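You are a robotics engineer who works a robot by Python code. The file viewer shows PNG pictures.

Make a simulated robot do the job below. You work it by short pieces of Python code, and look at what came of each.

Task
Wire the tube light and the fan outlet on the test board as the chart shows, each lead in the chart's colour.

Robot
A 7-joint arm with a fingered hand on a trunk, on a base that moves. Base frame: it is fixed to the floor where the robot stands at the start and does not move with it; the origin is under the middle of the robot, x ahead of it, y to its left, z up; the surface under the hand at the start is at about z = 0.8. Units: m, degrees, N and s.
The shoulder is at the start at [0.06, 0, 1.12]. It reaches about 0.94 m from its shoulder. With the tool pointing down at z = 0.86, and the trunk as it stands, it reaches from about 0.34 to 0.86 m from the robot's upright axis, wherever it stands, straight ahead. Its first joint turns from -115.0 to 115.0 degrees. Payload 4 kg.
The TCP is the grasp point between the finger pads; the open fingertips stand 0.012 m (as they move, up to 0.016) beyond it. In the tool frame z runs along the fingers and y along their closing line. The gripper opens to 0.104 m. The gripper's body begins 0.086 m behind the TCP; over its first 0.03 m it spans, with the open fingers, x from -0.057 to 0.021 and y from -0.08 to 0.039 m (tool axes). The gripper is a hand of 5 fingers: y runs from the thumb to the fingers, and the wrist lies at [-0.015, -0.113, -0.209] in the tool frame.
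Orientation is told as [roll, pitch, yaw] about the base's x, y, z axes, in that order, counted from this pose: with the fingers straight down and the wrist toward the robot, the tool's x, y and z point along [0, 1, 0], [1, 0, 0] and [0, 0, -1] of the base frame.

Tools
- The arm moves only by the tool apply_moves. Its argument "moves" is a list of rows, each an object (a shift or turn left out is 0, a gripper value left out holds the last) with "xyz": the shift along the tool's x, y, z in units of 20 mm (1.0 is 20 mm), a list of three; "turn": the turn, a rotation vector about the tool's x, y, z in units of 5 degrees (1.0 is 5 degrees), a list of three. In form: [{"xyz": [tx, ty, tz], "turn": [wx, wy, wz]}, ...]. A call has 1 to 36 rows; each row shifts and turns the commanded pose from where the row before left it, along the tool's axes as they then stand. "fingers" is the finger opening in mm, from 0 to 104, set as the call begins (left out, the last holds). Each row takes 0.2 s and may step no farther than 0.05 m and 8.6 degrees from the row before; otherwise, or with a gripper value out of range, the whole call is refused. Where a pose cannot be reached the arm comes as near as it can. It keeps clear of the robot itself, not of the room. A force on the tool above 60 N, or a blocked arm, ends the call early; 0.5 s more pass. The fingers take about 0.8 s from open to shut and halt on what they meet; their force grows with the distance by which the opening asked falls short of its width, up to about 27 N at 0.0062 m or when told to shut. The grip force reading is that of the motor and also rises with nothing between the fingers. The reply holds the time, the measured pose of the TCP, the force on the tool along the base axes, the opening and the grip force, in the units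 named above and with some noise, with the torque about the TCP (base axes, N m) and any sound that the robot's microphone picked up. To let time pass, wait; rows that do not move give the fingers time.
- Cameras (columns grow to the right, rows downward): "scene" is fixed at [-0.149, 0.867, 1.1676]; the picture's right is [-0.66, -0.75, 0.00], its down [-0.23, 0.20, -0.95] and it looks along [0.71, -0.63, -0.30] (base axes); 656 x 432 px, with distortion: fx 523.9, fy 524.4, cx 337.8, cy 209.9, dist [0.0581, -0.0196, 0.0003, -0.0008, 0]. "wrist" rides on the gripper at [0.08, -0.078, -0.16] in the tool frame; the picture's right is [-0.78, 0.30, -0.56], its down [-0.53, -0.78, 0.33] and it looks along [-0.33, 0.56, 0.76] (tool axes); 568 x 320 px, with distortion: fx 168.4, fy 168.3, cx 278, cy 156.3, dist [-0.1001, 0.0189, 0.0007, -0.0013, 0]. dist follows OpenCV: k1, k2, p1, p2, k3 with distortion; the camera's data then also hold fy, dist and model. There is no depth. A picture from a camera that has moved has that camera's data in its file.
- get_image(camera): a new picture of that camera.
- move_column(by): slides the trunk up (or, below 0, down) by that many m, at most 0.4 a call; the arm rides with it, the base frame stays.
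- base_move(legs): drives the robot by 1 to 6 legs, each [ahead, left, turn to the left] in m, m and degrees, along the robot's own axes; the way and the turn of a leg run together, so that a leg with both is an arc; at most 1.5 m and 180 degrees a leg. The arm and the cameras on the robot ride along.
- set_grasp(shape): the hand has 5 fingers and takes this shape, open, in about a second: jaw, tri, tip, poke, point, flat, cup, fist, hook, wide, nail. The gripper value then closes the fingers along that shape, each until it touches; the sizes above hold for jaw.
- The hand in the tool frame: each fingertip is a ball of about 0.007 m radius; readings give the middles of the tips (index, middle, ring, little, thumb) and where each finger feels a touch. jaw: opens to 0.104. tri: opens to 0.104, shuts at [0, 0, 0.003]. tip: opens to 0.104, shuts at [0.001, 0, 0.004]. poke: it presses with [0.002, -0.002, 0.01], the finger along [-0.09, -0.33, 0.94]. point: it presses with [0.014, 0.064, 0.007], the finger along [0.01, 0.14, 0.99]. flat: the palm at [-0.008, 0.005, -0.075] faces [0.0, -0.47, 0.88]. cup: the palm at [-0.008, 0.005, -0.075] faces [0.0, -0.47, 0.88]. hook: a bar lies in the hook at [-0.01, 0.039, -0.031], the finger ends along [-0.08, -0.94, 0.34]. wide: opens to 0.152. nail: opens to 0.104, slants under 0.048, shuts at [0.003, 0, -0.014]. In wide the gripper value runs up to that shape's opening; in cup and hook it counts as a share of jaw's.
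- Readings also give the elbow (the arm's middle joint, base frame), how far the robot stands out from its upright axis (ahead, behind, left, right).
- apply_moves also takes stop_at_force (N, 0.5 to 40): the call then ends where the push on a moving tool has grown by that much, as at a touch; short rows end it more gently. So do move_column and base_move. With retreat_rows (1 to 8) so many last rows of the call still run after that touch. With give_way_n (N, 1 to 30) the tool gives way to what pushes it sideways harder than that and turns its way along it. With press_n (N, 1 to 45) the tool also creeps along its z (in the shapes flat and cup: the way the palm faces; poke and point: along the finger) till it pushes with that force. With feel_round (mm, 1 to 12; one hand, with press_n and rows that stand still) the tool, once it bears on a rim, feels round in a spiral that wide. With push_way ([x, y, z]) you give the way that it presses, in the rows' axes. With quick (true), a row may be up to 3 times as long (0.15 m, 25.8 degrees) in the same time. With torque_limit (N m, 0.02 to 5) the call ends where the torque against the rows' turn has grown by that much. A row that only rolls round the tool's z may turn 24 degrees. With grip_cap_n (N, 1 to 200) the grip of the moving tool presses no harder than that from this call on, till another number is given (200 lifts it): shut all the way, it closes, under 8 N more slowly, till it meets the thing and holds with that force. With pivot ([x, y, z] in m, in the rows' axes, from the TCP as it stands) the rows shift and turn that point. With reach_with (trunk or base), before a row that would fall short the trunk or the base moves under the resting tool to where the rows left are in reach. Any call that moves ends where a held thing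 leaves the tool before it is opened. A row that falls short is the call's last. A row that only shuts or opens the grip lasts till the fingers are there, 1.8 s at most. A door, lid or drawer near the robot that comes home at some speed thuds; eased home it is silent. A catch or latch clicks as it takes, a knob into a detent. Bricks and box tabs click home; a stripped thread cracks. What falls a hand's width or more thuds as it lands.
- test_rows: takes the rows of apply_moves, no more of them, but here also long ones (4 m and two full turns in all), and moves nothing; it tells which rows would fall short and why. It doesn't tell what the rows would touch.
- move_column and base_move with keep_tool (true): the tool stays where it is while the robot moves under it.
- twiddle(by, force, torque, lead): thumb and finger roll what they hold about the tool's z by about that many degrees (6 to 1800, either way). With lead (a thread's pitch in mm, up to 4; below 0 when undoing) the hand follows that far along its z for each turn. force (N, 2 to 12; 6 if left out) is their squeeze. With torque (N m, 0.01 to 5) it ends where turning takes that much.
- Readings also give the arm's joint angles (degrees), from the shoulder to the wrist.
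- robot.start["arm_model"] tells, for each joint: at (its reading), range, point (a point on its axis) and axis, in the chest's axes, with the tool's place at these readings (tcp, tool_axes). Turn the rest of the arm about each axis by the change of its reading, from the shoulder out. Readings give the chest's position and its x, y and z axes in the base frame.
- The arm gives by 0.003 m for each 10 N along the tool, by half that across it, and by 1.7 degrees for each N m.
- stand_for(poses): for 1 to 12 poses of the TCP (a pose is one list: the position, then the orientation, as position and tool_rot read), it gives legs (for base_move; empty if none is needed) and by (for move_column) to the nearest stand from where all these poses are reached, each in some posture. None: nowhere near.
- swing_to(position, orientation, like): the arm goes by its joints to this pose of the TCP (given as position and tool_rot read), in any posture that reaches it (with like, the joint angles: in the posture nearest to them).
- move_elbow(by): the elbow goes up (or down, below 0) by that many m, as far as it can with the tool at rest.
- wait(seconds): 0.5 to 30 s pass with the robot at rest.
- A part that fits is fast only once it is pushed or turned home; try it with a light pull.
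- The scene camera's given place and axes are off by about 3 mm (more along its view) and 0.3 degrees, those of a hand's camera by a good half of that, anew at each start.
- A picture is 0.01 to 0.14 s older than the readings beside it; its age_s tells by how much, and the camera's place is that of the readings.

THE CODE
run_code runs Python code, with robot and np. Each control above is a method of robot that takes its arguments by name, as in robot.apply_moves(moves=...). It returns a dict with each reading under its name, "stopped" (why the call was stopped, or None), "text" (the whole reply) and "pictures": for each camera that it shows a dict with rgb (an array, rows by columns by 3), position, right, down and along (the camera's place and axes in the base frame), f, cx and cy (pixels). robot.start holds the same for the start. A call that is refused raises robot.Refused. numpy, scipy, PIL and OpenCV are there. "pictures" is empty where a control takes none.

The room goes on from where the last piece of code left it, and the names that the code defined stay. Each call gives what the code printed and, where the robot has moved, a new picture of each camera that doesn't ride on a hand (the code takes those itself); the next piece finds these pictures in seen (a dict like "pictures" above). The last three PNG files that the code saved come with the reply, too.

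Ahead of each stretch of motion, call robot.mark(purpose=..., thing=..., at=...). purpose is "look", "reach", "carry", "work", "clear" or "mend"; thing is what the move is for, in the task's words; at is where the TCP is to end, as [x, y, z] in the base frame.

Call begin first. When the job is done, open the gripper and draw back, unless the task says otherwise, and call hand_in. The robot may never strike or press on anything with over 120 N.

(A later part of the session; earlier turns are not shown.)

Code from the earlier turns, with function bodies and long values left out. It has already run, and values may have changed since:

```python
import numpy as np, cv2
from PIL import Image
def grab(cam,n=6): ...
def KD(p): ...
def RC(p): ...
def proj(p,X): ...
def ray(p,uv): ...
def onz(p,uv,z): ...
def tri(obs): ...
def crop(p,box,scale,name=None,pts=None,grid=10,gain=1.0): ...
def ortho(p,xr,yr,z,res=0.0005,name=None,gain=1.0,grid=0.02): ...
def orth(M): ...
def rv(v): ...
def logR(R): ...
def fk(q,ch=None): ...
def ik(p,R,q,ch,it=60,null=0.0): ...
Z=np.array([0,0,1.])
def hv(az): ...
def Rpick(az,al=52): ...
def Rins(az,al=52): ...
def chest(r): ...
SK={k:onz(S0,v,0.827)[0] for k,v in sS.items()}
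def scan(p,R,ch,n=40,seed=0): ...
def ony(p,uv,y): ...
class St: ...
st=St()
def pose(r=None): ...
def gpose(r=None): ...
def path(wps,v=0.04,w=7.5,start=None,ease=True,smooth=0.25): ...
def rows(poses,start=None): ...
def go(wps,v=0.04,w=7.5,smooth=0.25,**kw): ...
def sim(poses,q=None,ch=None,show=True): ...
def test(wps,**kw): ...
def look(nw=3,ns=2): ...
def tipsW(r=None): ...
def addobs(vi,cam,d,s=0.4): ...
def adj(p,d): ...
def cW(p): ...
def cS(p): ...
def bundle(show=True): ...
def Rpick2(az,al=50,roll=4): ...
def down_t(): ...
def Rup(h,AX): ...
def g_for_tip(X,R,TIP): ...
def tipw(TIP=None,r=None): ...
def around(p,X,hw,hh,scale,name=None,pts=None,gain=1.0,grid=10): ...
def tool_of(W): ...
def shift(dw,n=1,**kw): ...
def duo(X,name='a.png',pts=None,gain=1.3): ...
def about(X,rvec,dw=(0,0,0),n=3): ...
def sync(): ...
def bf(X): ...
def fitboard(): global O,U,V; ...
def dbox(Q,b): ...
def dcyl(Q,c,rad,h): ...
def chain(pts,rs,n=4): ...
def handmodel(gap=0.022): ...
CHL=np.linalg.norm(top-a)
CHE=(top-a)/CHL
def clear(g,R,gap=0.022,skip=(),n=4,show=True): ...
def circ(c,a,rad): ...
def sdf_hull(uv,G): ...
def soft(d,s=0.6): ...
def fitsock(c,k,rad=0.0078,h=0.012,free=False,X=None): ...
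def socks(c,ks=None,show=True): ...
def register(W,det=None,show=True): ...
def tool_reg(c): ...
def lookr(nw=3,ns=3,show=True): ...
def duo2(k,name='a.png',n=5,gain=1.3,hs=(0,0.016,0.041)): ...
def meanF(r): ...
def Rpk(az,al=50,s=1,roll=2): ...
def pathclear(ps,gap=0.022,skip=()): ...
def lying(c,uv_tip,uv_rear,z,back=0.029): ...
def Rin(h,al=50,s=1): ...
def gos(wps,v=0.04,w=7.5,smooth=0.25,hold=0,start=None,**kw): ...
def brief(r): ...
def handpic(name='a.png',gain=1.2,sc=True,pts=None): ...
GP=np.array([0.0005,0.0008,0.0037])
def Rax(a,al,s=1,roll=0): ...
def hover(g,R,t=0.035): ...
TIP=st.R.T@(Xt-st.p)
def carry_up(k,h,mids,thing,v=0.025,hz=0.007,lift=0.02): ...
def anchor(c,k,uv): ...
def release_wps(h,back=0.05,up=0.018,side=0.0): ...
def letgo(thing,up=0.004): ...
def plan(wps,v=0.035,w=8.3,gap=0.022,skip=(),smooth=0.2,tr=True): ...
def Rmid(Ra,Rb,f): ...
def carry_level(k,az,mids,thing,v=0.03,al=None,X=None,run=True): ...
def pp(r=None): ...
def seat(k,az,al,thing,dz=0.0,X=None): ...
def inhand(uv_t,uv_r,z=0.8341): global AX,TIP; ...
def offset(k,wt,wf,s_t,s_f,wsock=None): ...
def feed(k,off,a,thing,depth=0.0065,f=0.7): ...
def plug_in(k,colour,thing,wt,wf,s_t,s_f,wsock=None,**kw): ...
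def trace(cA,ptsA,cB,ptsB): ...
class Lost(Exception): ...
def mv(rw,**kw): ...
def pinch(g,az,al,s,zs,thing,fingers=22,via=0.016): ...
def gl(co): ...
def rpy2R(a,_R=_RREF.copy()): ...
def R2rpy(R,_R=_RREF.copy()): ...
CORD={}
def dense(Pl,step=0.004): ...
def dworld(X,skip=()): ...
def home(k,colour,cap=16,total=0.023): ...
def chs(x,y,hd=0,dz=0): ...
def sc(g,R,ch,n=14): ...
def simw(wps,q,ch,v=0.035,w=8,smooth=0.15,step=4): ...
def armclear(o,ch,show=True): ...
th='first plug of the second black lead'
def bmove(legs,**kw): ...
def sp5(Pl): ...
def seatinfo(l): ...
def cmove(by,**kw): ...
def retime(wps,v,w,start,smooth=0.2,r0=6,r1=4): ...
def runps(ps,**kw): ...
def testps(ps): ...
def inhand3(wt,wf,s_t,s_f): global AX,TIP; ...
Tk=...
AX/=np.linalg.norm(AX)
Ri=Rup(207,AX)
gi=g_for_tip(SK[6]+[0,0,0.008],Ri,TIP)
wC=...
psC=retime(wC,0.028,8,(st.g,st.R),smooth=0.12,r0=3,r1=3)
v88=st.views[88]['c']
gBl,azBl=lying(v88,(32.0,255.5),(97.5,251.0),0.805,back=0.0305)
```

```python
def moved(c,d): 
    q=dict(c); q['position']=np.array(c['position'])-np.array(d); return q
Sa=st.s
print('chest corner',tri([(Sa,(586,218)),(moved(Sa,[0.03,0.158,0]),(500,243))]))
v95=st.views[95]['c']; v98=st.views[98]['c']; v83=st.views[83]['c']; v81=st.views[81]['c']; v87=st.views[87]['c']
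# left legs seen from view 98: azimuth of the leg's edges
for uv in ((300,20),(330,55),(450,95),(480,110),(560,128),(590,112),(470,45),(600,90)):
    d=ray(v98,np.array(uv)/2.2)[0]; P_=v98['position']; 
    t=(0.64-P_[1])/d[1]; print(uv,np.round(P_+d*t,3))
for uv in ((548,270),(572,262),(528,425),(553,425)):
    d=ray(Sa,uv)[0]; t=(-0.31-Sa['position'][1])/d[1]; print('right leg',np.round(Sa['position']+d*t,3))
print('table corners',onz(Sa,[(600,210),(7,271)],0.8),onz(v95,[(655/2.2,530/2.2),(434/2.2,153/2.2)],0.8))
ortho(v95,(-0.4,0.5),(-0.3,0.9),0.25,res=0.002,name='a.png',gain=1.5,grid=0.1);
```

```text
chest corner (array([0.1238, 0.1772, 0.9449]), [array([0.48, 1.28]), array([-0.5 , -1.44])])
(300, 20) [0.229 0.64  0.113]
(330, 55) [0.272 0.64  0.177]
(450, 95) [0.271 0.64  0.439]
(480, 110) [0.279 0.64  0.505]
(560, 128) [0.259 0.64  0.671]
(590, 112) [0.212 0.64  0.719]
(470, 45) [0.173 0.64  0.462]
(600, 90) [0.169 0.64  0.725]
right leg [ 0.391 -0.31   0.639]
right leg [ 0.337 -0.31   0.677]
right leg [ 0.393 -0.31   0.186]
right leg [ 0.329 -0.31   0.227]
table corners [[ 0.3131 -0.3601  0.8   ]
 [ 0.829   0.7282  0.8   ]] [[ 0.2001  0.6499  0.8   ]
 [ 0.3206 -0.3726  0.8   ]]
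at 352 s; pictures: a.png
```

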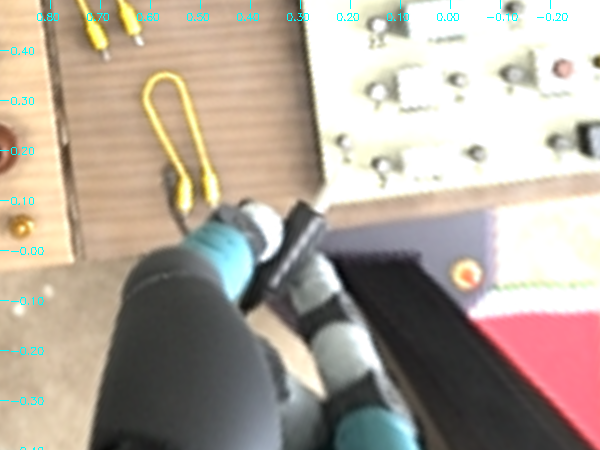

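```python
ga,Ra=st.g.copy(),st.R.copy()
CORD['k6']=dense([SK[6]+[0,0,0.035],SK[6]+[0,0,0.05],(0.40,-0.06,0.895),(0.45,-0.09,0.87),(0.48,-0.10,0.82)])
Rm=Rpk(265,85,1)
wps1=[(ga+hv(207)*0.02+[0,0,0.008],Ra),(ga+hv(207)*0.045+[0,0,0.035],Ra),(np.array([0.315,-0.04,0.94]),Rmid(Ra,Rm,0.35)),(np.array([0.42,0.08,0.99]),Rmid(Ra,Rm,0.9))]
ps=plan(wps1,v=0.035,w=8.3,skip=('s6','p6'))
RB=Rpk(azBl,76,1); gh=hover(np.r_[gBl[:2],0.8083],RB)
q=sim(ps,show=False)[-1,:7]
for dz in np.linspace(0.28,0,10): q,e=ik(wps1[-1][0]-wps1[-1][1]@GP,wps1[-1][1],q,chs(0.03,0.158,0,dz),it=14,null=0.05)
print(np.round(q),e)
wps2=[(wps1[-1][0]+[-0.03,0.212,0],wps1[-1][1]),(np.array([0.50,0.48,0.96]),Rpk(310,80,1)),(np.array([0.62,0.61,0.89]),Rpk(355,77,1)),(gh,RB),(np.r_[gBl[:2],0.808],RB)]
ch=chs(0,0.37); o=simw(wps2,q,ch,w=8.3,smooth=0.05,step=3); armclear(o,ch); pathclear(path(wps2[1:],start=wps2[0],smooth=0.05))
```

```text
sim n 13 end [ -22.   78.  -43.   95. -128.  -67.  -38.    0.] min [ -22.   75.  -43.   55. -130.  -90.  -76.    0.] max [  67.  111.   -8.  100. -123.  -60.  -38.    0.]
path clearance [(18.3, 'tips', 'k6', 0), (32.9, 'tips', 'k6', 1), (35.7, 'tips', 'k6', 2)]
every row is in reach
[ -39.   58.  -79.  101. -141.  -99.  -44.] 6.150294244314426e-05
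[-42, 59, -79, 100, -141, -99, -44, 0]
[-56, 67, -79, 92, -140, -98, -47, 0]
[-64, 76, -81, 79, -139, -98, -52, 0]
[-64, 85, -84, 66, -133, -91, -63, 0]
[-60, 92, -87, 53, -127, -81, -73, 0]
[-55, 99, -88, 47, -122, -72, -77, 0]
[-55, 99, -88, 47, -122, -72, -77, 0]
arm clearance [(153, 'chart', 15), (160, 'chart', 14), (170, 'table', 15)] elbow end [0.256 0.654 1.064]
path clearance [(8.8, 'curl', 'chart', 16), (14.6, 'curl', 'chart', 15), (23.9, 'index', 'chart', 14)]
at 352 s; pictures: scene
```

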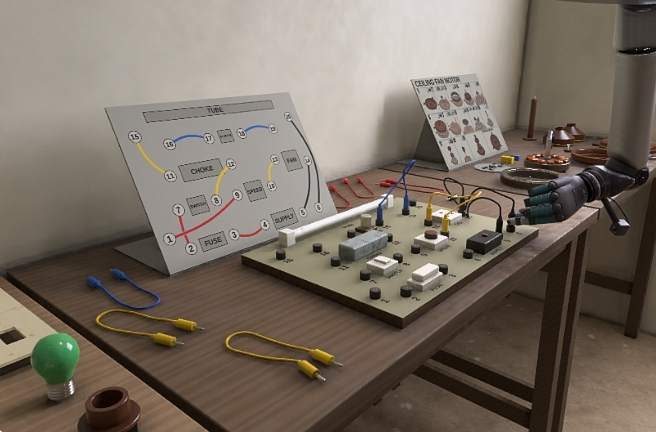

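```python
letgo('second black lead, plug in 6')
robot.mark(purpose='clear',thing='second black lead',at=[0.42,0.08,0.99])
gos(wps1,v=0.035,w=8.3,smooth=0.2)
th='first plug of the second blue lead'
robot.mark(purpose='reach',thing=th,at=[float(x) for x in gh])
cmove(-0.28,keep_tool=True)
lookr(3,3); iv=len(st.views)-1
crop(st.c,(0,0,568,320),2.2,'a.png',grid=50,gain=1.15)
bmove([[-0.03,0.212,0]])
lookr(3,3)
plan(wps2[1:],smooth=0.05)
crop(st.c,(0,0,568,320),2.2,'b.png',grid=50,gain=1.15);
```

```text
t 352.8 G [ 0.3472 -0.036   0.8419] F [ 0.9 -0.3  0.6] grip 0.0 d 34.6  q [67, 112, -5, 55, -132, -87, -67]   
t 356.8 G [0.4198 0.081  0.9917] F [-0.4  0.2  0.2] grip 0.1 d 35.1  q [-11, 71, -28, 95, -144, -58, -28]   
t 361.3 G [0.4197 0.0809 0.9926] F [-0.6 -0.7  0. ] grip 0.0 d 35.1  q [-23, 35, -46, 101, -162, -87, -21]   
[0.0314, 0.1567, 1.1213] None
reg n 6 rot [ 0.03 -0.03 -0.09] mm [ 0.2 -0.1 -0.2] med res 0.07
view 100 G(reg) [0.4199 0.0803 0.9911] [ -1.8   4.5 169.8] reading-reg [-0.1  0.6  1.6]
t 363.3 G [0.3891 0.2891 0.9913] F [-0.3 -0.1  0.1] grip 0.1 d 35.1  q [-23, 35, -46, 101, -162, -87, -21]   
[0.0002, 0.3679, 0.1] [0.0001, 0.3641, 1.1226] None
reg n 6 rot [-0.01  0.14 -0.06] mm [ 1.   0.1 -0. ] med res 0.06
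view 101 G(reg) [0.3895 0.2882 0.9899] [ -1.8   4.5 169.8] reading-reg [-0.3  0.9  1.4]
sim n 17 end [ -55.  100.  -88.   46. -122.  -73.  -76.    0.] min [ -65.   45.  -88.   45. -153.  -97.  -76.    0.] max [ -36.  100.  -62.  100. -122.  -73.  -31.    0.]
path clearance [(8.8, 'curl', 'chart', 16), (13.6, 'curl', 'chart', 15), (20.6, 'index', 'chart', 14)]
every row is in reach
at 363 s; pictures: scene, a.png, b.png
```

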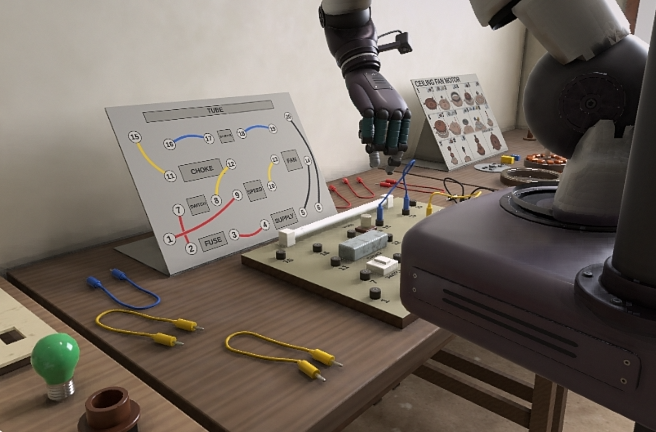

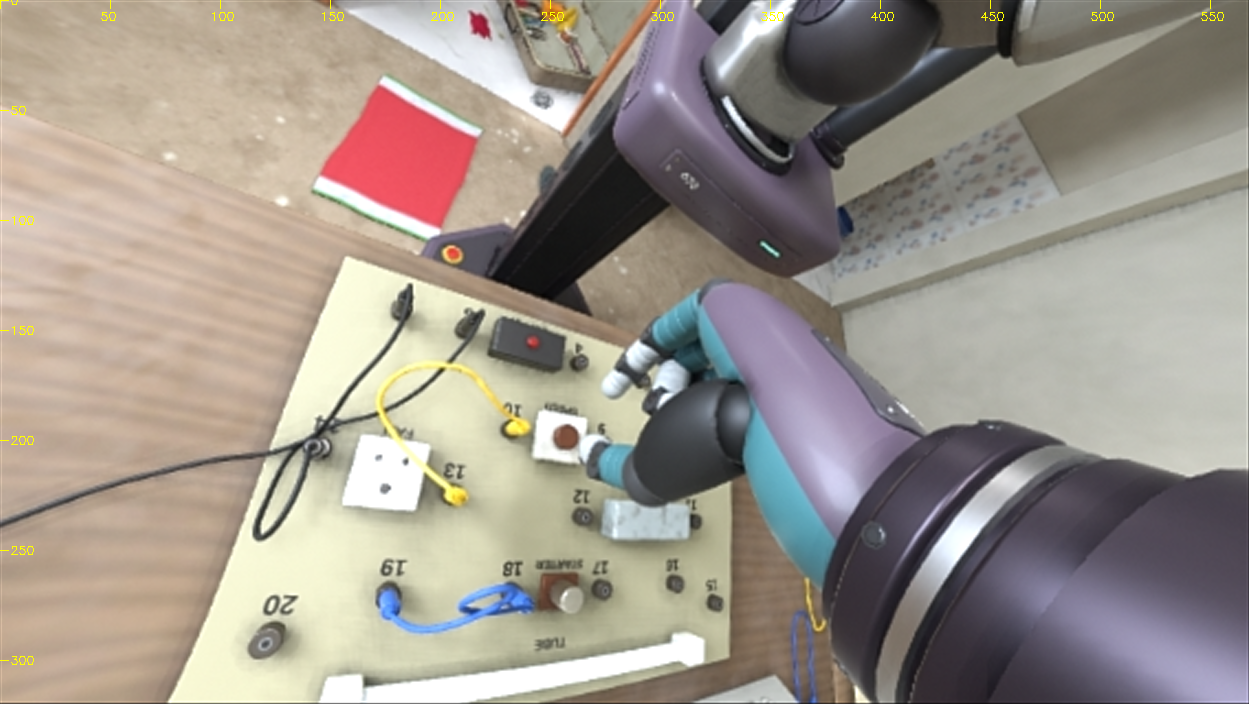

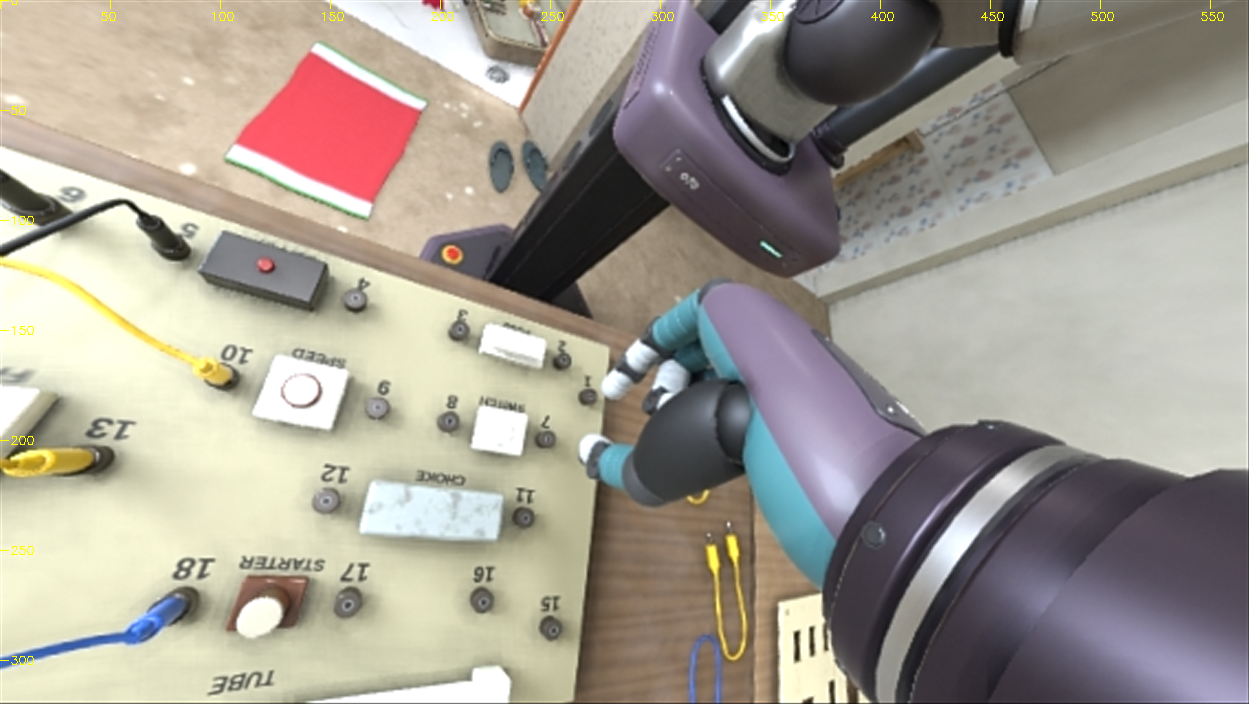

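```python
ps=path(wps2[1:4],v=0.035,w=8.3,start=(st.g,st.R),smooth=0.12); pathclear(ps)
runps(ps)
lookr(3,3); handpic('a.png')
crop(st.c,(0,0,568,320),2.2,'b.png',grid=50,gain=1.15);
```

```text
path clearance [(19.7, 'curl', 'chart', 15), (20.6, 'index', 'chart', 14), (40.0, 'index', 'chart', 13)]
t 367.9 G [0.6874 0.61   0.8442] F [-0.1  0.9  0.3] grip 0.0 d 35.1  q [-53, 88, -70, 45, -144, -70, -72]   
reg n 6 rot [ 0.01 -0.01  0.  ] mm [-0.3  0.1  0.4] med res 0.12
view 102 G(reg) [0.6862 0.6116 0.8436] [ 13.7   2.  -82.2] reading-reg [ 1.2 -1.6  0.6]
at 368 s; pictures: scene, a.png, b.png
```

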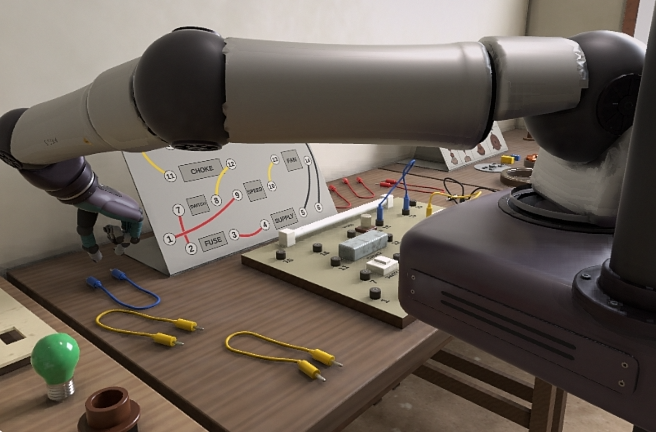

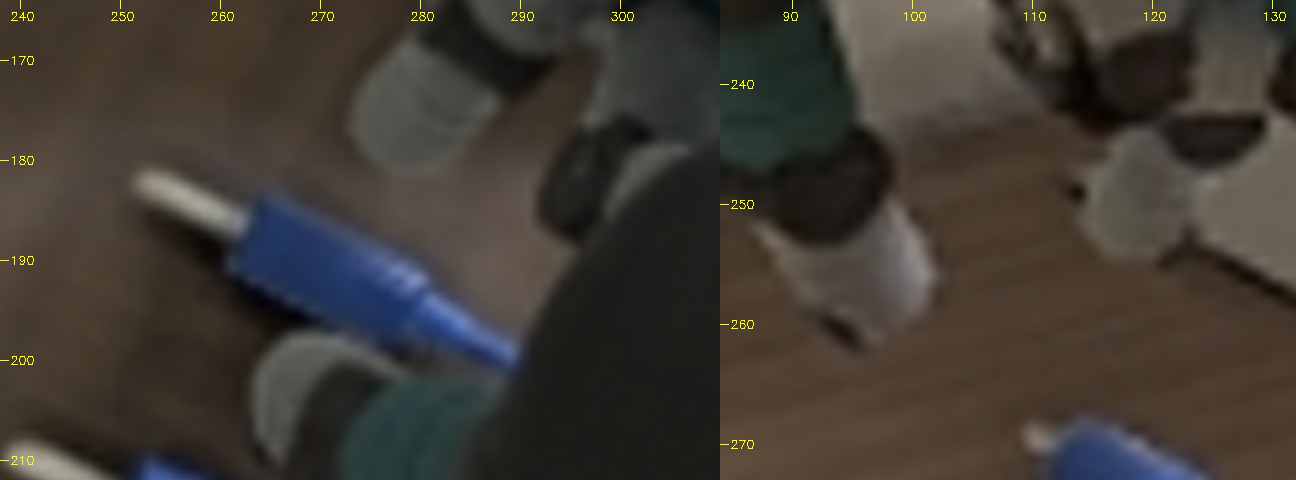

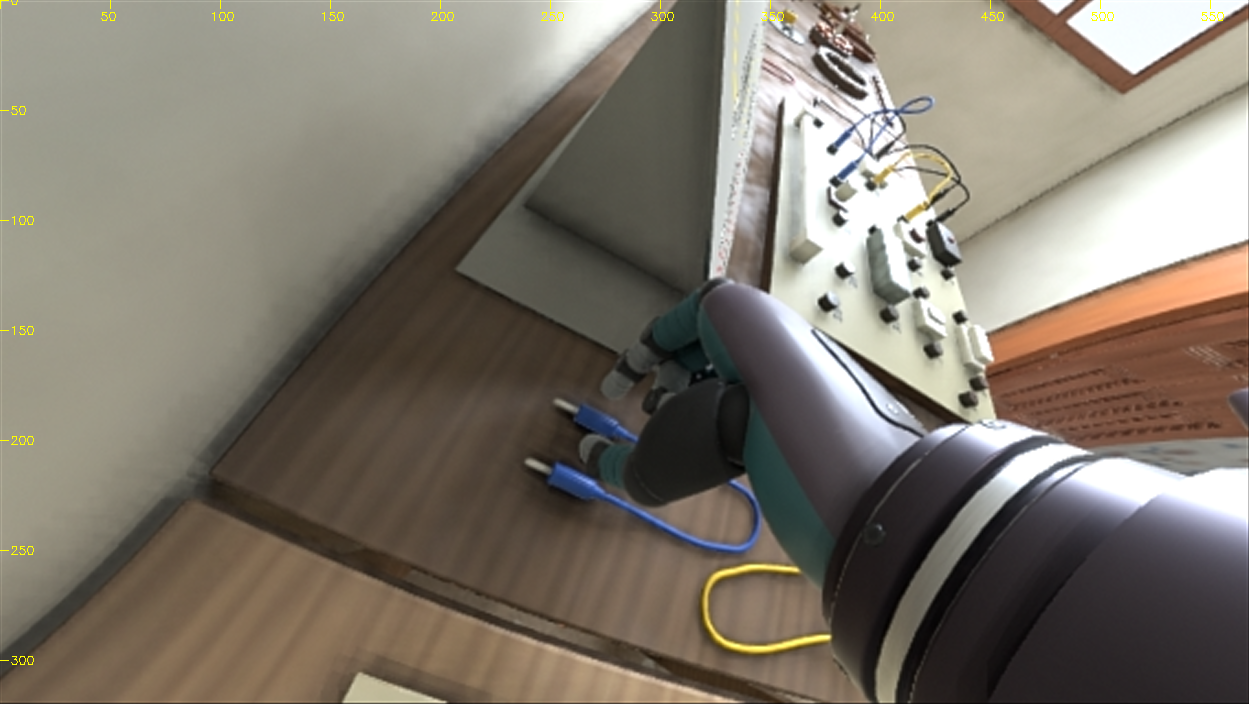

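```python
g,az=lying(st.c,(251.6,181.7),(278.8,194.6),0.805,back=0.0305)
print(tri([(st.c,(251.6,181.7)),(st.s,(109.7,269.0))]))
E=np.array([0.6325,0.5405,0.8])+np.outer(np.linspace(0,CHL,12),CHE)
a=crop(st.c,(260,0,400,180),4,pts=proj(st.c,E),grid=20,gain=1.3); b=crop(st.s,(70,120,210,300),4,pts=proj(st.s,E),grid=20,gain=1.5)
Image.fromarray(np.hstack([a,b])).save('a.png'); clear(np.r_[g[:2],0.807],Rpk(az,78,1));
```

```text
az 7.0 len 41.9 pinch [0.6806 0.6011 0.805 ]
(array([0.7113, 0.6046, 0.805 ]), [array([ 0.12, -0.15]), array([-0.15,  0.08])])
[(9.6, 'curl', 'chart'), (11.3, 'index', 'table'), (12.1, 'index', 'chart'), (17.2, 'thumb', 'table')]
at 368 s; pictures: a.png
```

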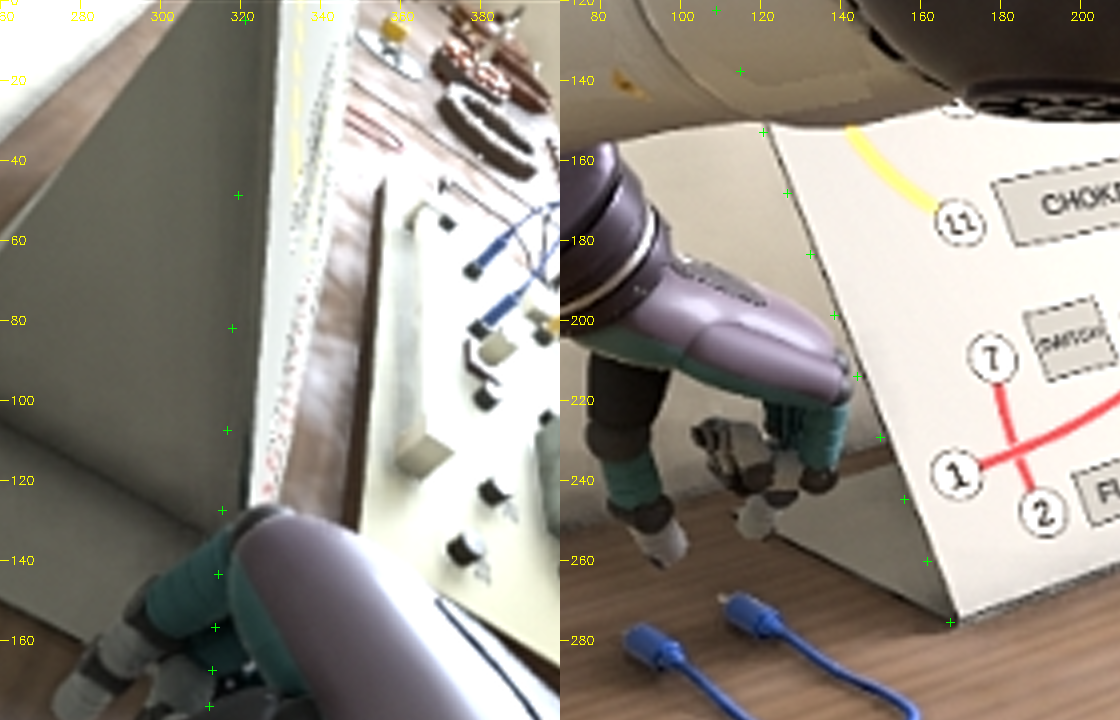

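```python
for k in (7,1,11):
    for az_ in (230,250,270,285):
        print(k,az_,end=' '); clear(SK[k]+[0,0,0.006],Rpk(az_,52,1),0.012,skip=('s%d'%k,'board'),n=2)
r=pinch(g,az,78,1,0.7993,th)
seatinfo(r)
lookr(3,3); handpic('a.png',gain=1.6)
```

```text
7 230 [(6.4, 'tips', 'switch'), (12.2, 'thumb', 'switch')]
7 250 [(10.4, 'tips', 'switch'), (19.6, 'thumb', 'switch')]
7 270 [(15.1, 'tips', 'switch'), (16.7, 'curl', 's1')]
7 285 [(10.0, 'curl', 's1'), (15.1, 'tips', 'switch')]
1 230 [(29.6, 'thumb', 's7'), (31.9, 'tips', 's2')]
1 250 [(30.0, 'tips', 's2'), (35.0, 'thumb', 's7')]
1 270 [(25.8, 'tips', 's2'), (33.3, 'index', 's2')]
1 285 [(23.0, 'tips', 's2'), (28.0, 'index', 's2')]
11 230 [(6.4, 'tips', 'choke'), (8.2, 'thumb', 'choke')]
11 250 [(10.4, 'tips', 'choke'), (16.8, 'thumb', 'choke')]
11 270 [(15.1, 'tips', 'choke'), (24.9, 'thumb', 'choke')]
11 285 [(15.1, 'tips', 'choke'), (20.5, 'index', 'choke')]
t 369.1 G [0.6811 0.5994 0.8089] F [ 0.9 -1.6  5. ] grip 0.0 d 35.1 touch I q [-52, 91, -69, 44, -143, -69, -70]   
t 370.9 G [0.6822 0.599  0.8085] F [ 0.2 -1.5  5. ] grip 5.0 d 21.8 touch IT q [-52, 91, -69, 44, -143, -69, -70]   
370.9 touch dz [np.float64(-4.9), np.float64(-1.2)] d 21.8 gap 0.006 F 4.96 grip 5.0 Gz 0.8085
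reg n 6 rot [-0.07  0.16  0.05] mm [ 0.4  0.1 -0.4] med res 0.08
view 103 G(reg) [0.6816 0.5994 0.8077] [ 12.3   1.8 -83.2] reading-reg [ 0.6 -0.4  0.8]
at 371 s; pictures: scene, a.png
```

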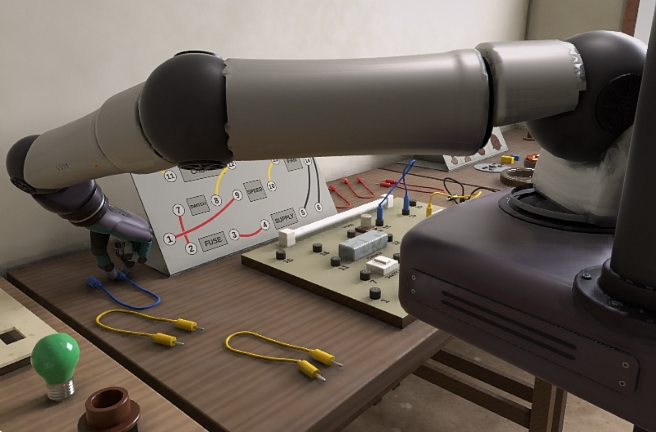

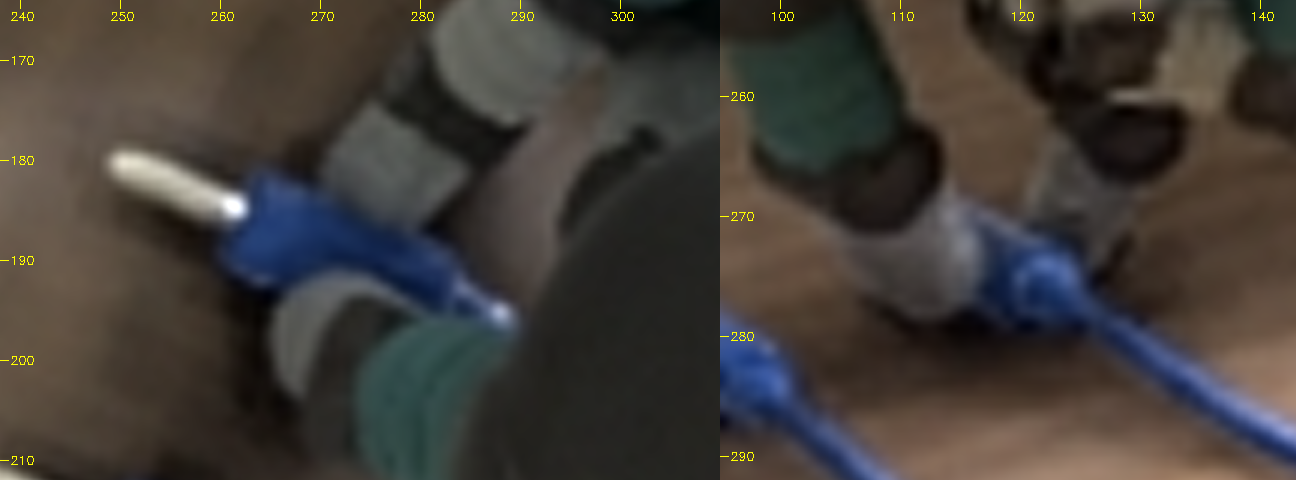

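```python
mids=[((0.635,0.595,0.855),355),((0.55,0.535,0.862),312),((0.45,0.42,0.862),274)]
wps=carry_level(7,262,mids,th,run=False)
if testps(path(wps+[(SK[7]+[0,0,0.006],Rpk(262,52,1))],v=0.03,w=8,start=(st.g,st.R),smooth=0.1)):
    carry_level(7,262,mids,th,v=0.028)
    lookr(3,3); handpic('a.png',gain=1.3)
    crop(st.s,(70,200,420,400),3.5,'c.png',grid=20,gain=1.4)
```

```text
sim n 18 end [ -48.   79.  -70.  102. -127.  -90.  -32.    0.] min [ -59.   78.  -82.   45. -139.  -99.  -72.    0.] max [ -48.   92.  -70.  102. -127.  -71.  -26.    0.]
path clearance [(10.3, 'tips', 's7', 16), (11.9, 'index', 'chart', 0), (19.9, 'tips', 's7', 15)]
every row is in reach
sim n 19 end [ -48.   79.  -69.  102. -127.  -89.  -32.    0.] min [ -59.   78.  -82.   45. -139.  -99.  -72.    0.] max [ -48.   92.  -69.  102. -127.  -71.  -26.    0.]
path clearance [(10.3, 'tips', 's7', 17), (10.8, 'index', 'chart', 0), (19.6, 'tips', 's7', 16)]
t 372.2 G [0.6809 0.5991 0.8187] F [ 0.3 -0.2 -0.8] grip 2.8 d 21.0 touch IT q [-52, 90, -69, 45, -143, -70, -71]   
t 376.4 G [0.382  0.3303 0.845 ] F [ 0.3 -0.1  0.4] grip 3.1 d 21.1 touch IT q [-49, 80, -70, 102, -126, -90, -33]   
reg n 2 rot [-0.03  0.03  0.04] mm [ 0.2 -0.  -0. ] med res 0.1
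view 104 G(reg) [0.3825 0.3286 0.8433] [ 11.9   2.  172.4] reading-reg [-0.6  1.6  1.6]
at 377 s; pictures: scene, a.png, c.png
```

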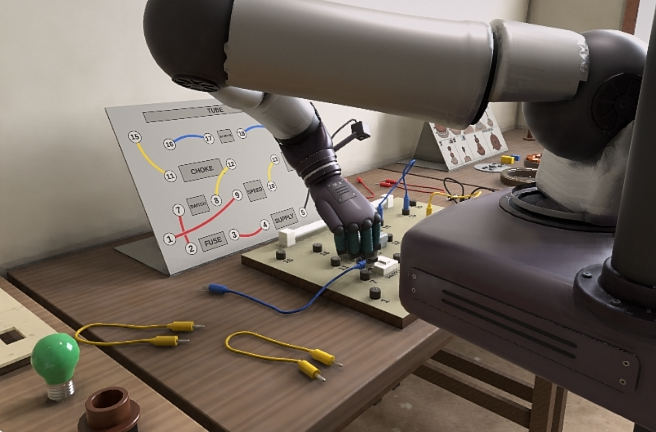

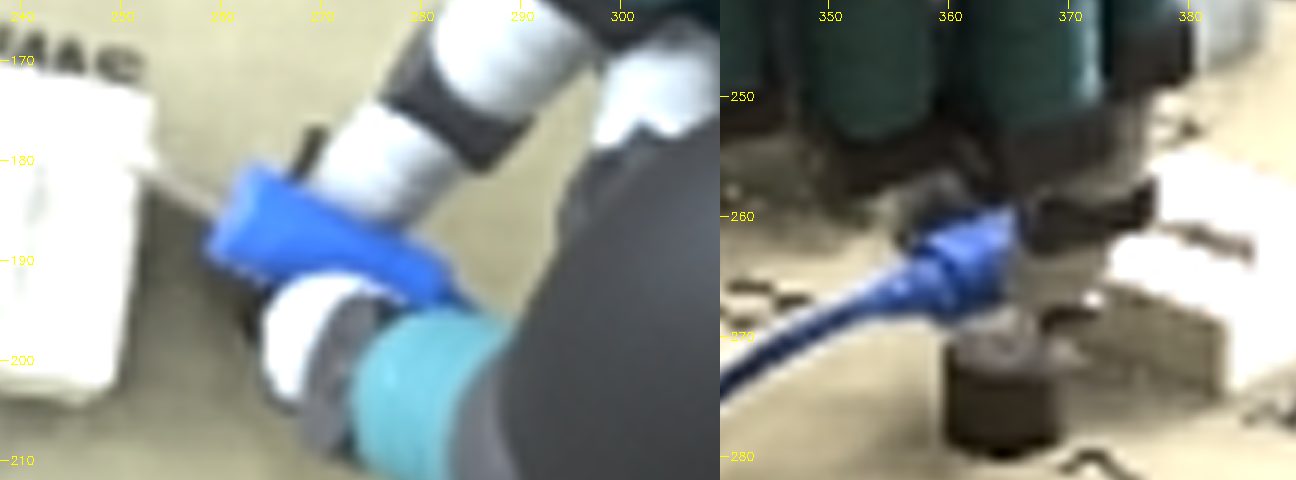

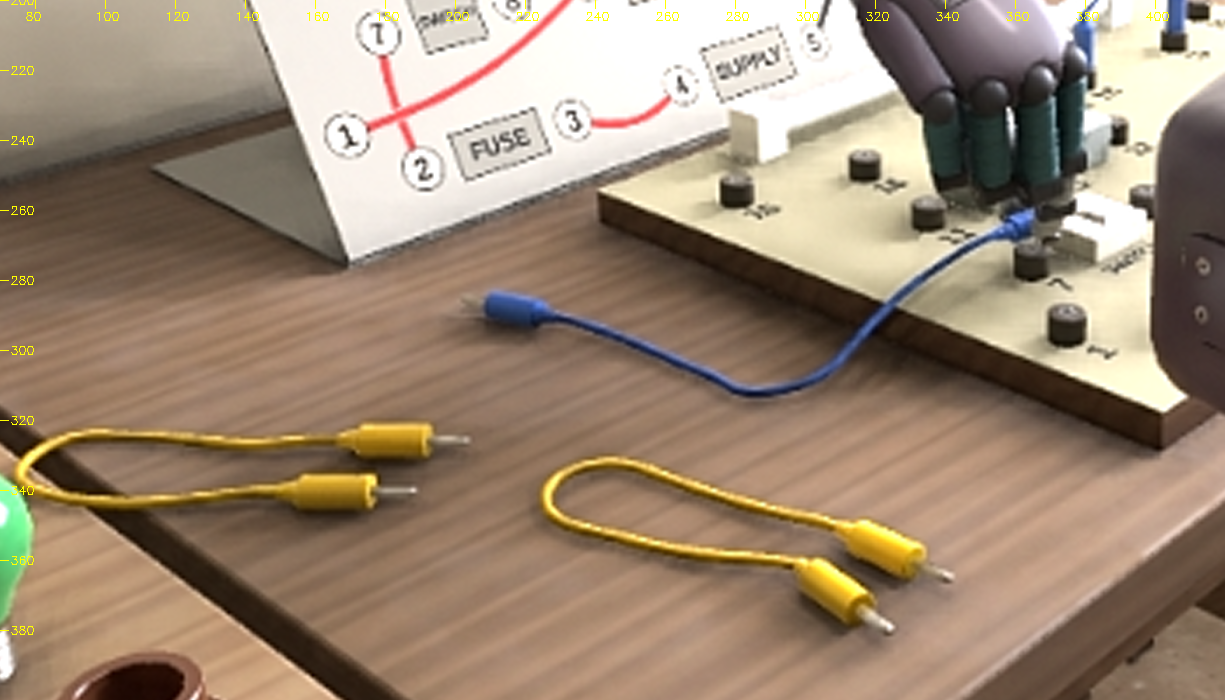

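```python
def seat(k,az,al,thing,dz=0.0,X=None,cap=1.3):
    X=SK[k] if X is None else X; a0=st.hold['al']; s=st.hold['s']; zs=X[2]
    robot.mark(purpose='work',thing=thing+', seat it in the pinch',at=[float(X[0]),float(X[1]),float(zs+0.01)])
    Ra=Rpk(az,a0,s); X=X-Ra[:,1]*(pp()[1]-GP[1]); X[2]=zs
    gos([(X+[0,0,0.013],Ra),(X+[0,0,0.0075+dz],Ra)],v=0.005,smooth=0.05)
    gos([(X+[0,0,0.0056+dz],Rpk(az,al,s))],v=0.001,w=7,hold=2,fingers=0,grip_cap_n=cap)
    st.hold.update(al=al,az=az); st.cmdg=st.g.copy()
    lookr(4,3); print('pinch above the plug axis, mm: %.1f'%((st.g[2]-zs-0.006)*1000),'pp',pp()); seatinfo(st.r)
    handpic()
seat(7,262,52,th,dz=0.0002,X=SK[7]-hv(262)*0.003)
```

```text
t 378.1 G [0.3809 0.3338 0.8395] F [-0.6 -1.1  2.7] grip 4.7 d 20.3 touch IT q [-49, 81, -70, 102, -126, -90, -32]   
t 379.7 G [0.3808 0.3341 0.8368] F [-0.6  0.   2.2] grip 1.9 d 21.7 touch IT q [-58, 93, -72, 95, -130, -93, -10]   
reg n 2 rot [-0.02  0.02 -0.01] mm [0.2 0.2 0. ] med res 0.03
view 105 G(reg) [0.3809 0.3343 0.8346] [ 37.9   2.  171.9] reading-reg [-0.1 -0.2  2.2]
pinch above the plug axis, mm: 0.4 pp [ 0.0004 -0.001   0.0032]
379.7 touch dz [np.float64(-0.6), np.float64(-0.6)] d 21.7 gap 0.0064 F 2.16 grip 1.9 Gz 0.8368
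at 380 s; pictures: scene, a.png
```

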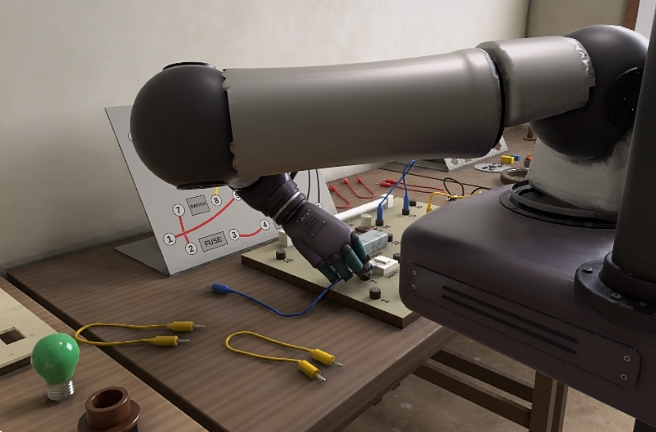

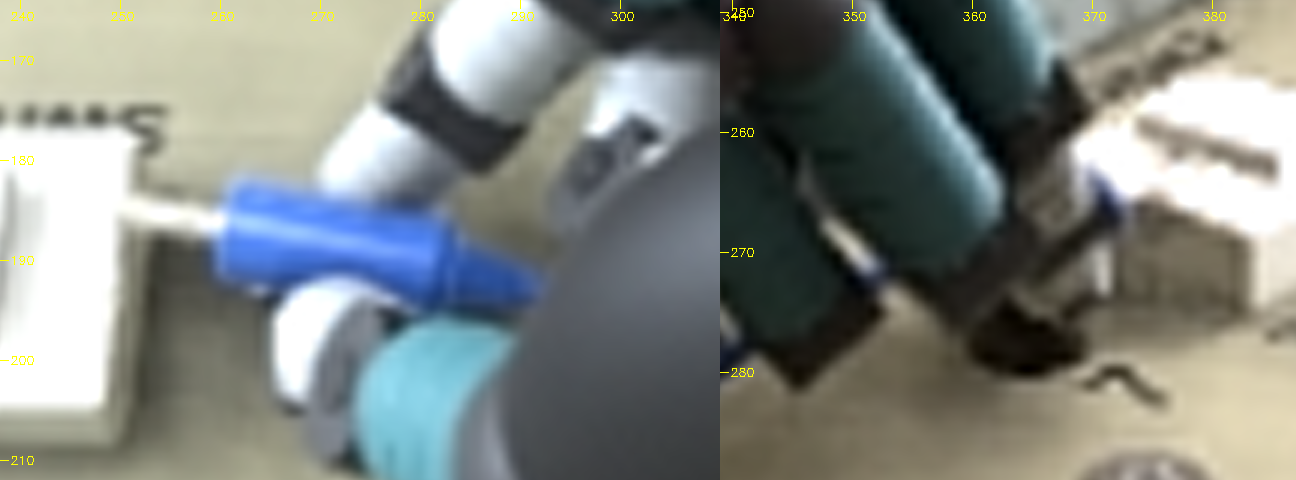

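```python
r=mv([{'xyz':[0,0,0]}]*1,fingers=0,grip_cap_n=6)
inhand((249.0,184.3),(282.3,190.4))
wps=carry_up(16,205,[((0.42,0.34,0.885),0.35),((0.50,0.325,0.895),0.85)],th,lift=0.018)
if testps(path(wps,v=0.025,w=8,start=(st.g,st.R),smooth=0.15)):
    gos(wps,v=0.025,w=8,smooth=0.15)
    duo2(16,hs=(0,0.007,0.023,0.048),gain=1.2)
    crop(st.c,(0,0,568,320),2.2,'b.png',grid=50,gain=1.15)
    crop(st.s,(170,160,420,360),4,'c.png',grid=20,gain=1.3)
```

```text
t 380.9 G [0.3813 0.334  0.8364] F [0.1 0.2 0.8] grip 2.6 d 19.4 touch IT q [-58, 93, -72, 95, -130, -93, -10]   
TIP [ 0.0243 -0.0028  0.023 ] AX [ 0.7844 -0.0852  0.6144] len 0.04017841792568026
sim n 15 end [ 10.  62. -29.  99. -94. -91. -40.   0.] min [ -58.   57.  -74.   95. -131.  -94.  -40.    0.] max [ 10.  92. -29. 102. -94. -90. -10.   0.]
path clearance [(22.6, 'tips', 's7', 0), (29.3, 'tips', 's7', 1), (36.6, 'index', 'choke', 13)]
[(11.9, 'cam', 'knob'), (17.2, 'thumb', 'choke'), (18.6, 'index', 'choke'), (22.7, 'cam', 'speed')]
every row is in reach
t 385.2 G [0.5193 0.3122 0.8665] F [ 0.1 -0.5  0.1] grip 3.0 d 19.9 touch IT q [3, 65, -39, 100, -89, -98, -40]   
register: few sockets [17]
reg n 1 rot [ 0.06 -0.02  0.04] mm [-0.4 -1.6  0.3] med res 0.14
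view 106 G(reg) [0.5178 0.3117 0.8651] [-51.8  -4.9 115. ] reading-reg [1.5 0.5 1.4]
at 385 s; pictures: scene, a.png, b.png, c.png
```

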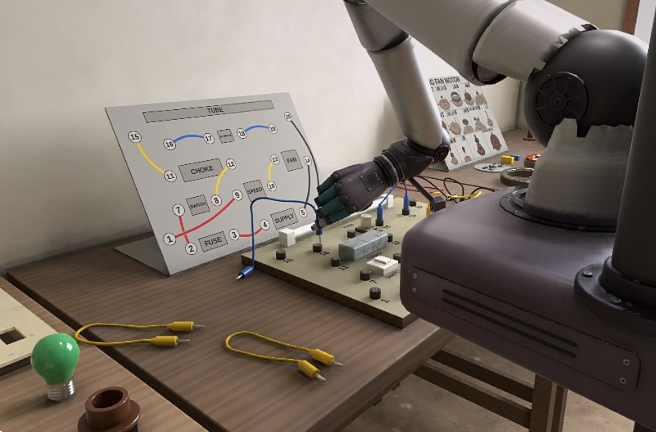

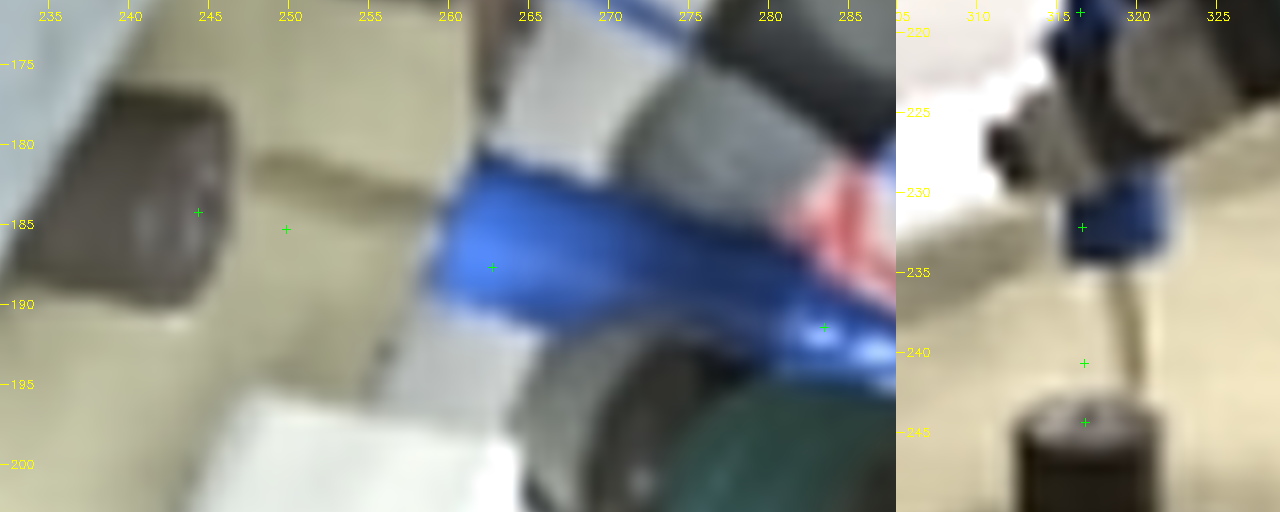

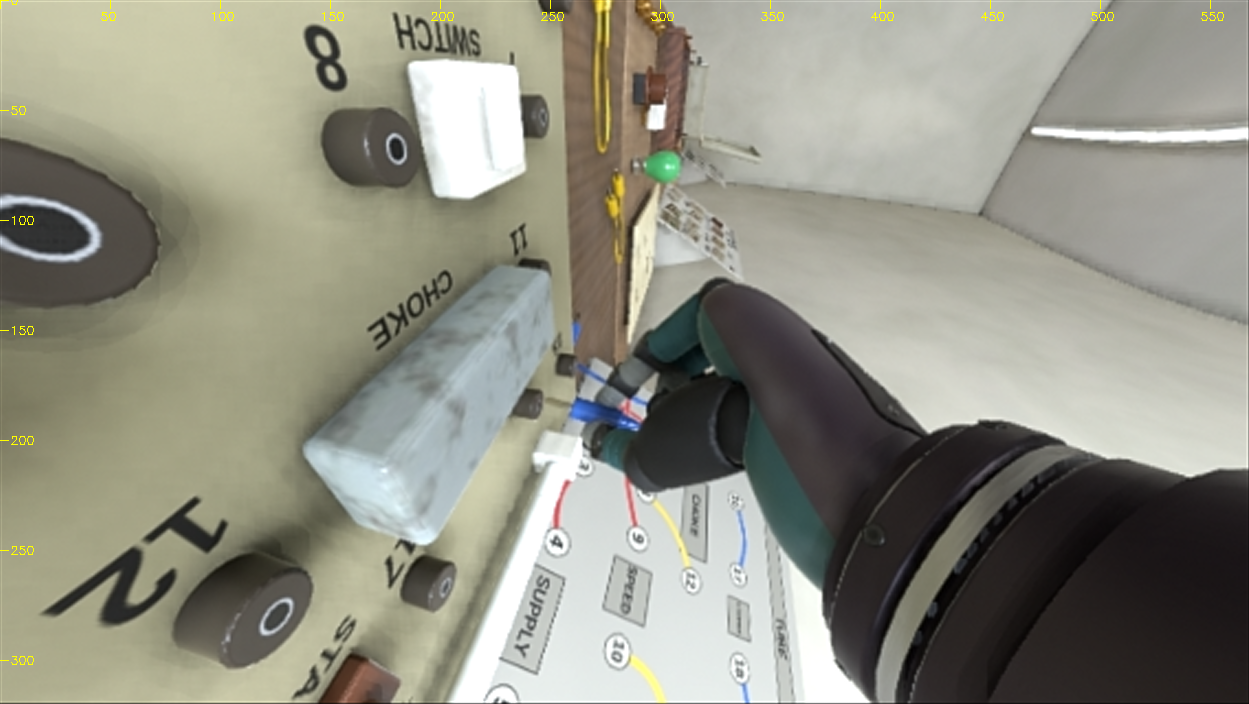

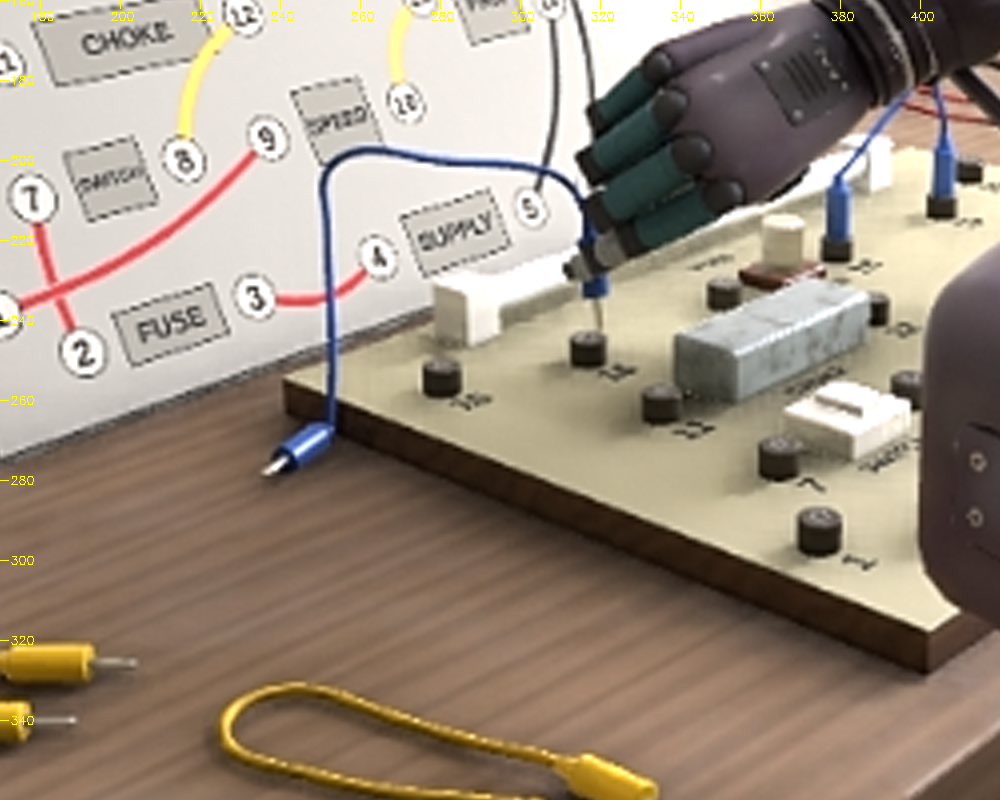

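```python
off,a=offset(16,(248.0,181.9),(260.5,185.4),(320.0,242.0),(318.9,233.8),wsock=(244.3,184.0))
def fedpose(k,off,a,f,sw=0,depth=0.020):
    Q=rv(Z*np.radians(sw))@rv(np.cross(a,Z)*f); return SK[k]-[0,0,depth]+Q@(st.g-(SK[k]+off)),Q@st.R
for f in (0.4,0.7):
    for sw in (0,-10,-18,-28):
        print(f,sw,end=' '); clear(*fedpose(16,off,a,f,sw),0.012,skip=('s16',))
```

```text
tip mm [-6.2 -2.3  5.8] [array([-0.05, -0.03]), array([-0.01, -0.04])] lean [8.3 2. ] len 15.2
0.4 0 [(2.1, 'cam', 'knob'), (12.5, 'cam', 'speed'), (15.6, 'thumb', 'choke'), (16.3, 'index', 'choke')]
0.4 -10 [(11.5, 'thumb', 'choke'), (22.2, 'index', 'choke'), (22.5, 'cam', 'speed'), (23.5, 'index', 'board')]
0.4 -18 [(9.7, 'thumb', 'choke'), (21.8, 'cam', 's3'), (23.5, 'index', 'board'), (23.7, 'thumb', 'board')]
0.4 -28 [(3.0, 'cam', 'fuse'), (7.7, 'thumb', 'choke'), (14.6, 'cam', 's3'), (23.5, 'index', 'board')]
0.7 0 [(-3.8, 'cam', 'knob'), (4.9, 'cam', 'speed'), (12.8, 'thumb', 'choke'), (14.3, 'index', 'choke')]
0.7 -10 [(9.1, 'thumb', 'choke'), (17.9, 'cam', 'board'), (18.1, 'cam', 'speed'), (20.9, 'index', 'choke')]
0.7 -18 [(7.7, 'thumb', 'choke'), (14.7, 'cam', 's3'), (17.9, 'cam', 'board'), (22.8, 'index', 'board')]
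0.7 -28 [(-4.3, 'cam', 'fuse'), (5.6, 'thumb', 'choke'), (7.0, 'cam', 's3'), (17.9, 'cam', 'board')]
at 385 s; pictures: none, as the robot has not moved
```

```python
def feed(k,off,a,thing,depth=0.0065,f=0.7,sw=0):
    robot.mark(purpose='work',thing=thing+' into socket %d'%k,at=[float(SK[k][0]),float(SK[k][1]),0.845])
    rvv=np.cross(a,Z)*f
    if np.linalg.norm(rvv)<np.radians(1.5): rvv=np.zeros(3)
    Q=rv(Z*np.radians(sw))@rv(rvv); rvv=logR(Q); n=max(2,int(np.ceil(np.degrees(np.linalg.norm(rvv))/4.5)))
    Xt=SK[k]+off; R=Q@st.R; top=min(off[2],0.003); X1=SK[k]+[0,0,top]; g1=X1+Q@(st.g-Xt)
    ps=[(Xt+(X1-Xt)*i/n+rv(rvv*i/n)@(st.g-Xt),rv(rvv*i/n)@st.R) for i in range(1,n+1)]+[(g1-Z*(top+depth)*u,R) for u in (0.1,0.35,0.7,1.0)]
    r=mv(rows(ps,start=(st.g,st.R))+[{'xyz':[0,0,0]}]*2); st.depth=depth; st.g,st.R=ps[-1]; return r
def fin(k,colour,thing,off,a,**kw):
    r=feed(k,off,a,thing,**kw); F=meanF(r)
    if F[2]<5.0 and np.hypot(F[0],F[1])<2.5: r=home(k,colour)
    duo2(k,hs=(0,0.025),gain=1.1); print(st.plugged)
fin(16,'blue',th,off,a,sw=-11,f=0.7)
crop(st.s,(170,160,420,360),4,'c.png',grid=20,gain=1.3);
```

```text
t 387.0 G [0.524  0.3142 0.8555] F [-0.7  0.4  1.1] grip 3.5 d 17.9 touch IT q [4, 65, -34, 107, -77, -95, -48]   
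t 387.8 G [0.5238 0.3143 0.8556] F [0.  0.6 0.7] grip 7.2 d 15.4 touch IT q [4, 65, -34, 107, -77, -95, -48]   
t 389.7 G [0.524  0.3135 0.8432] F [-3. -2. 16.] grip 15.4 d 15.1 touch IT q [5, 67, -34, 106, -76, -95, -49]   
register: few sockets []
view 107 G(reg) [0.5238 0.3144 0.8421] [-58.4  -3.7 104.5] reading-reg [ 0.2 -0.9  1.1]
{19: 'blue', 18: 'blue', 13: 'yellow', 10: 'yellow', 14: 'black', 5: 'black', 6: 'black'}
at 390 s; pictures: scene, a.png, c.png
```

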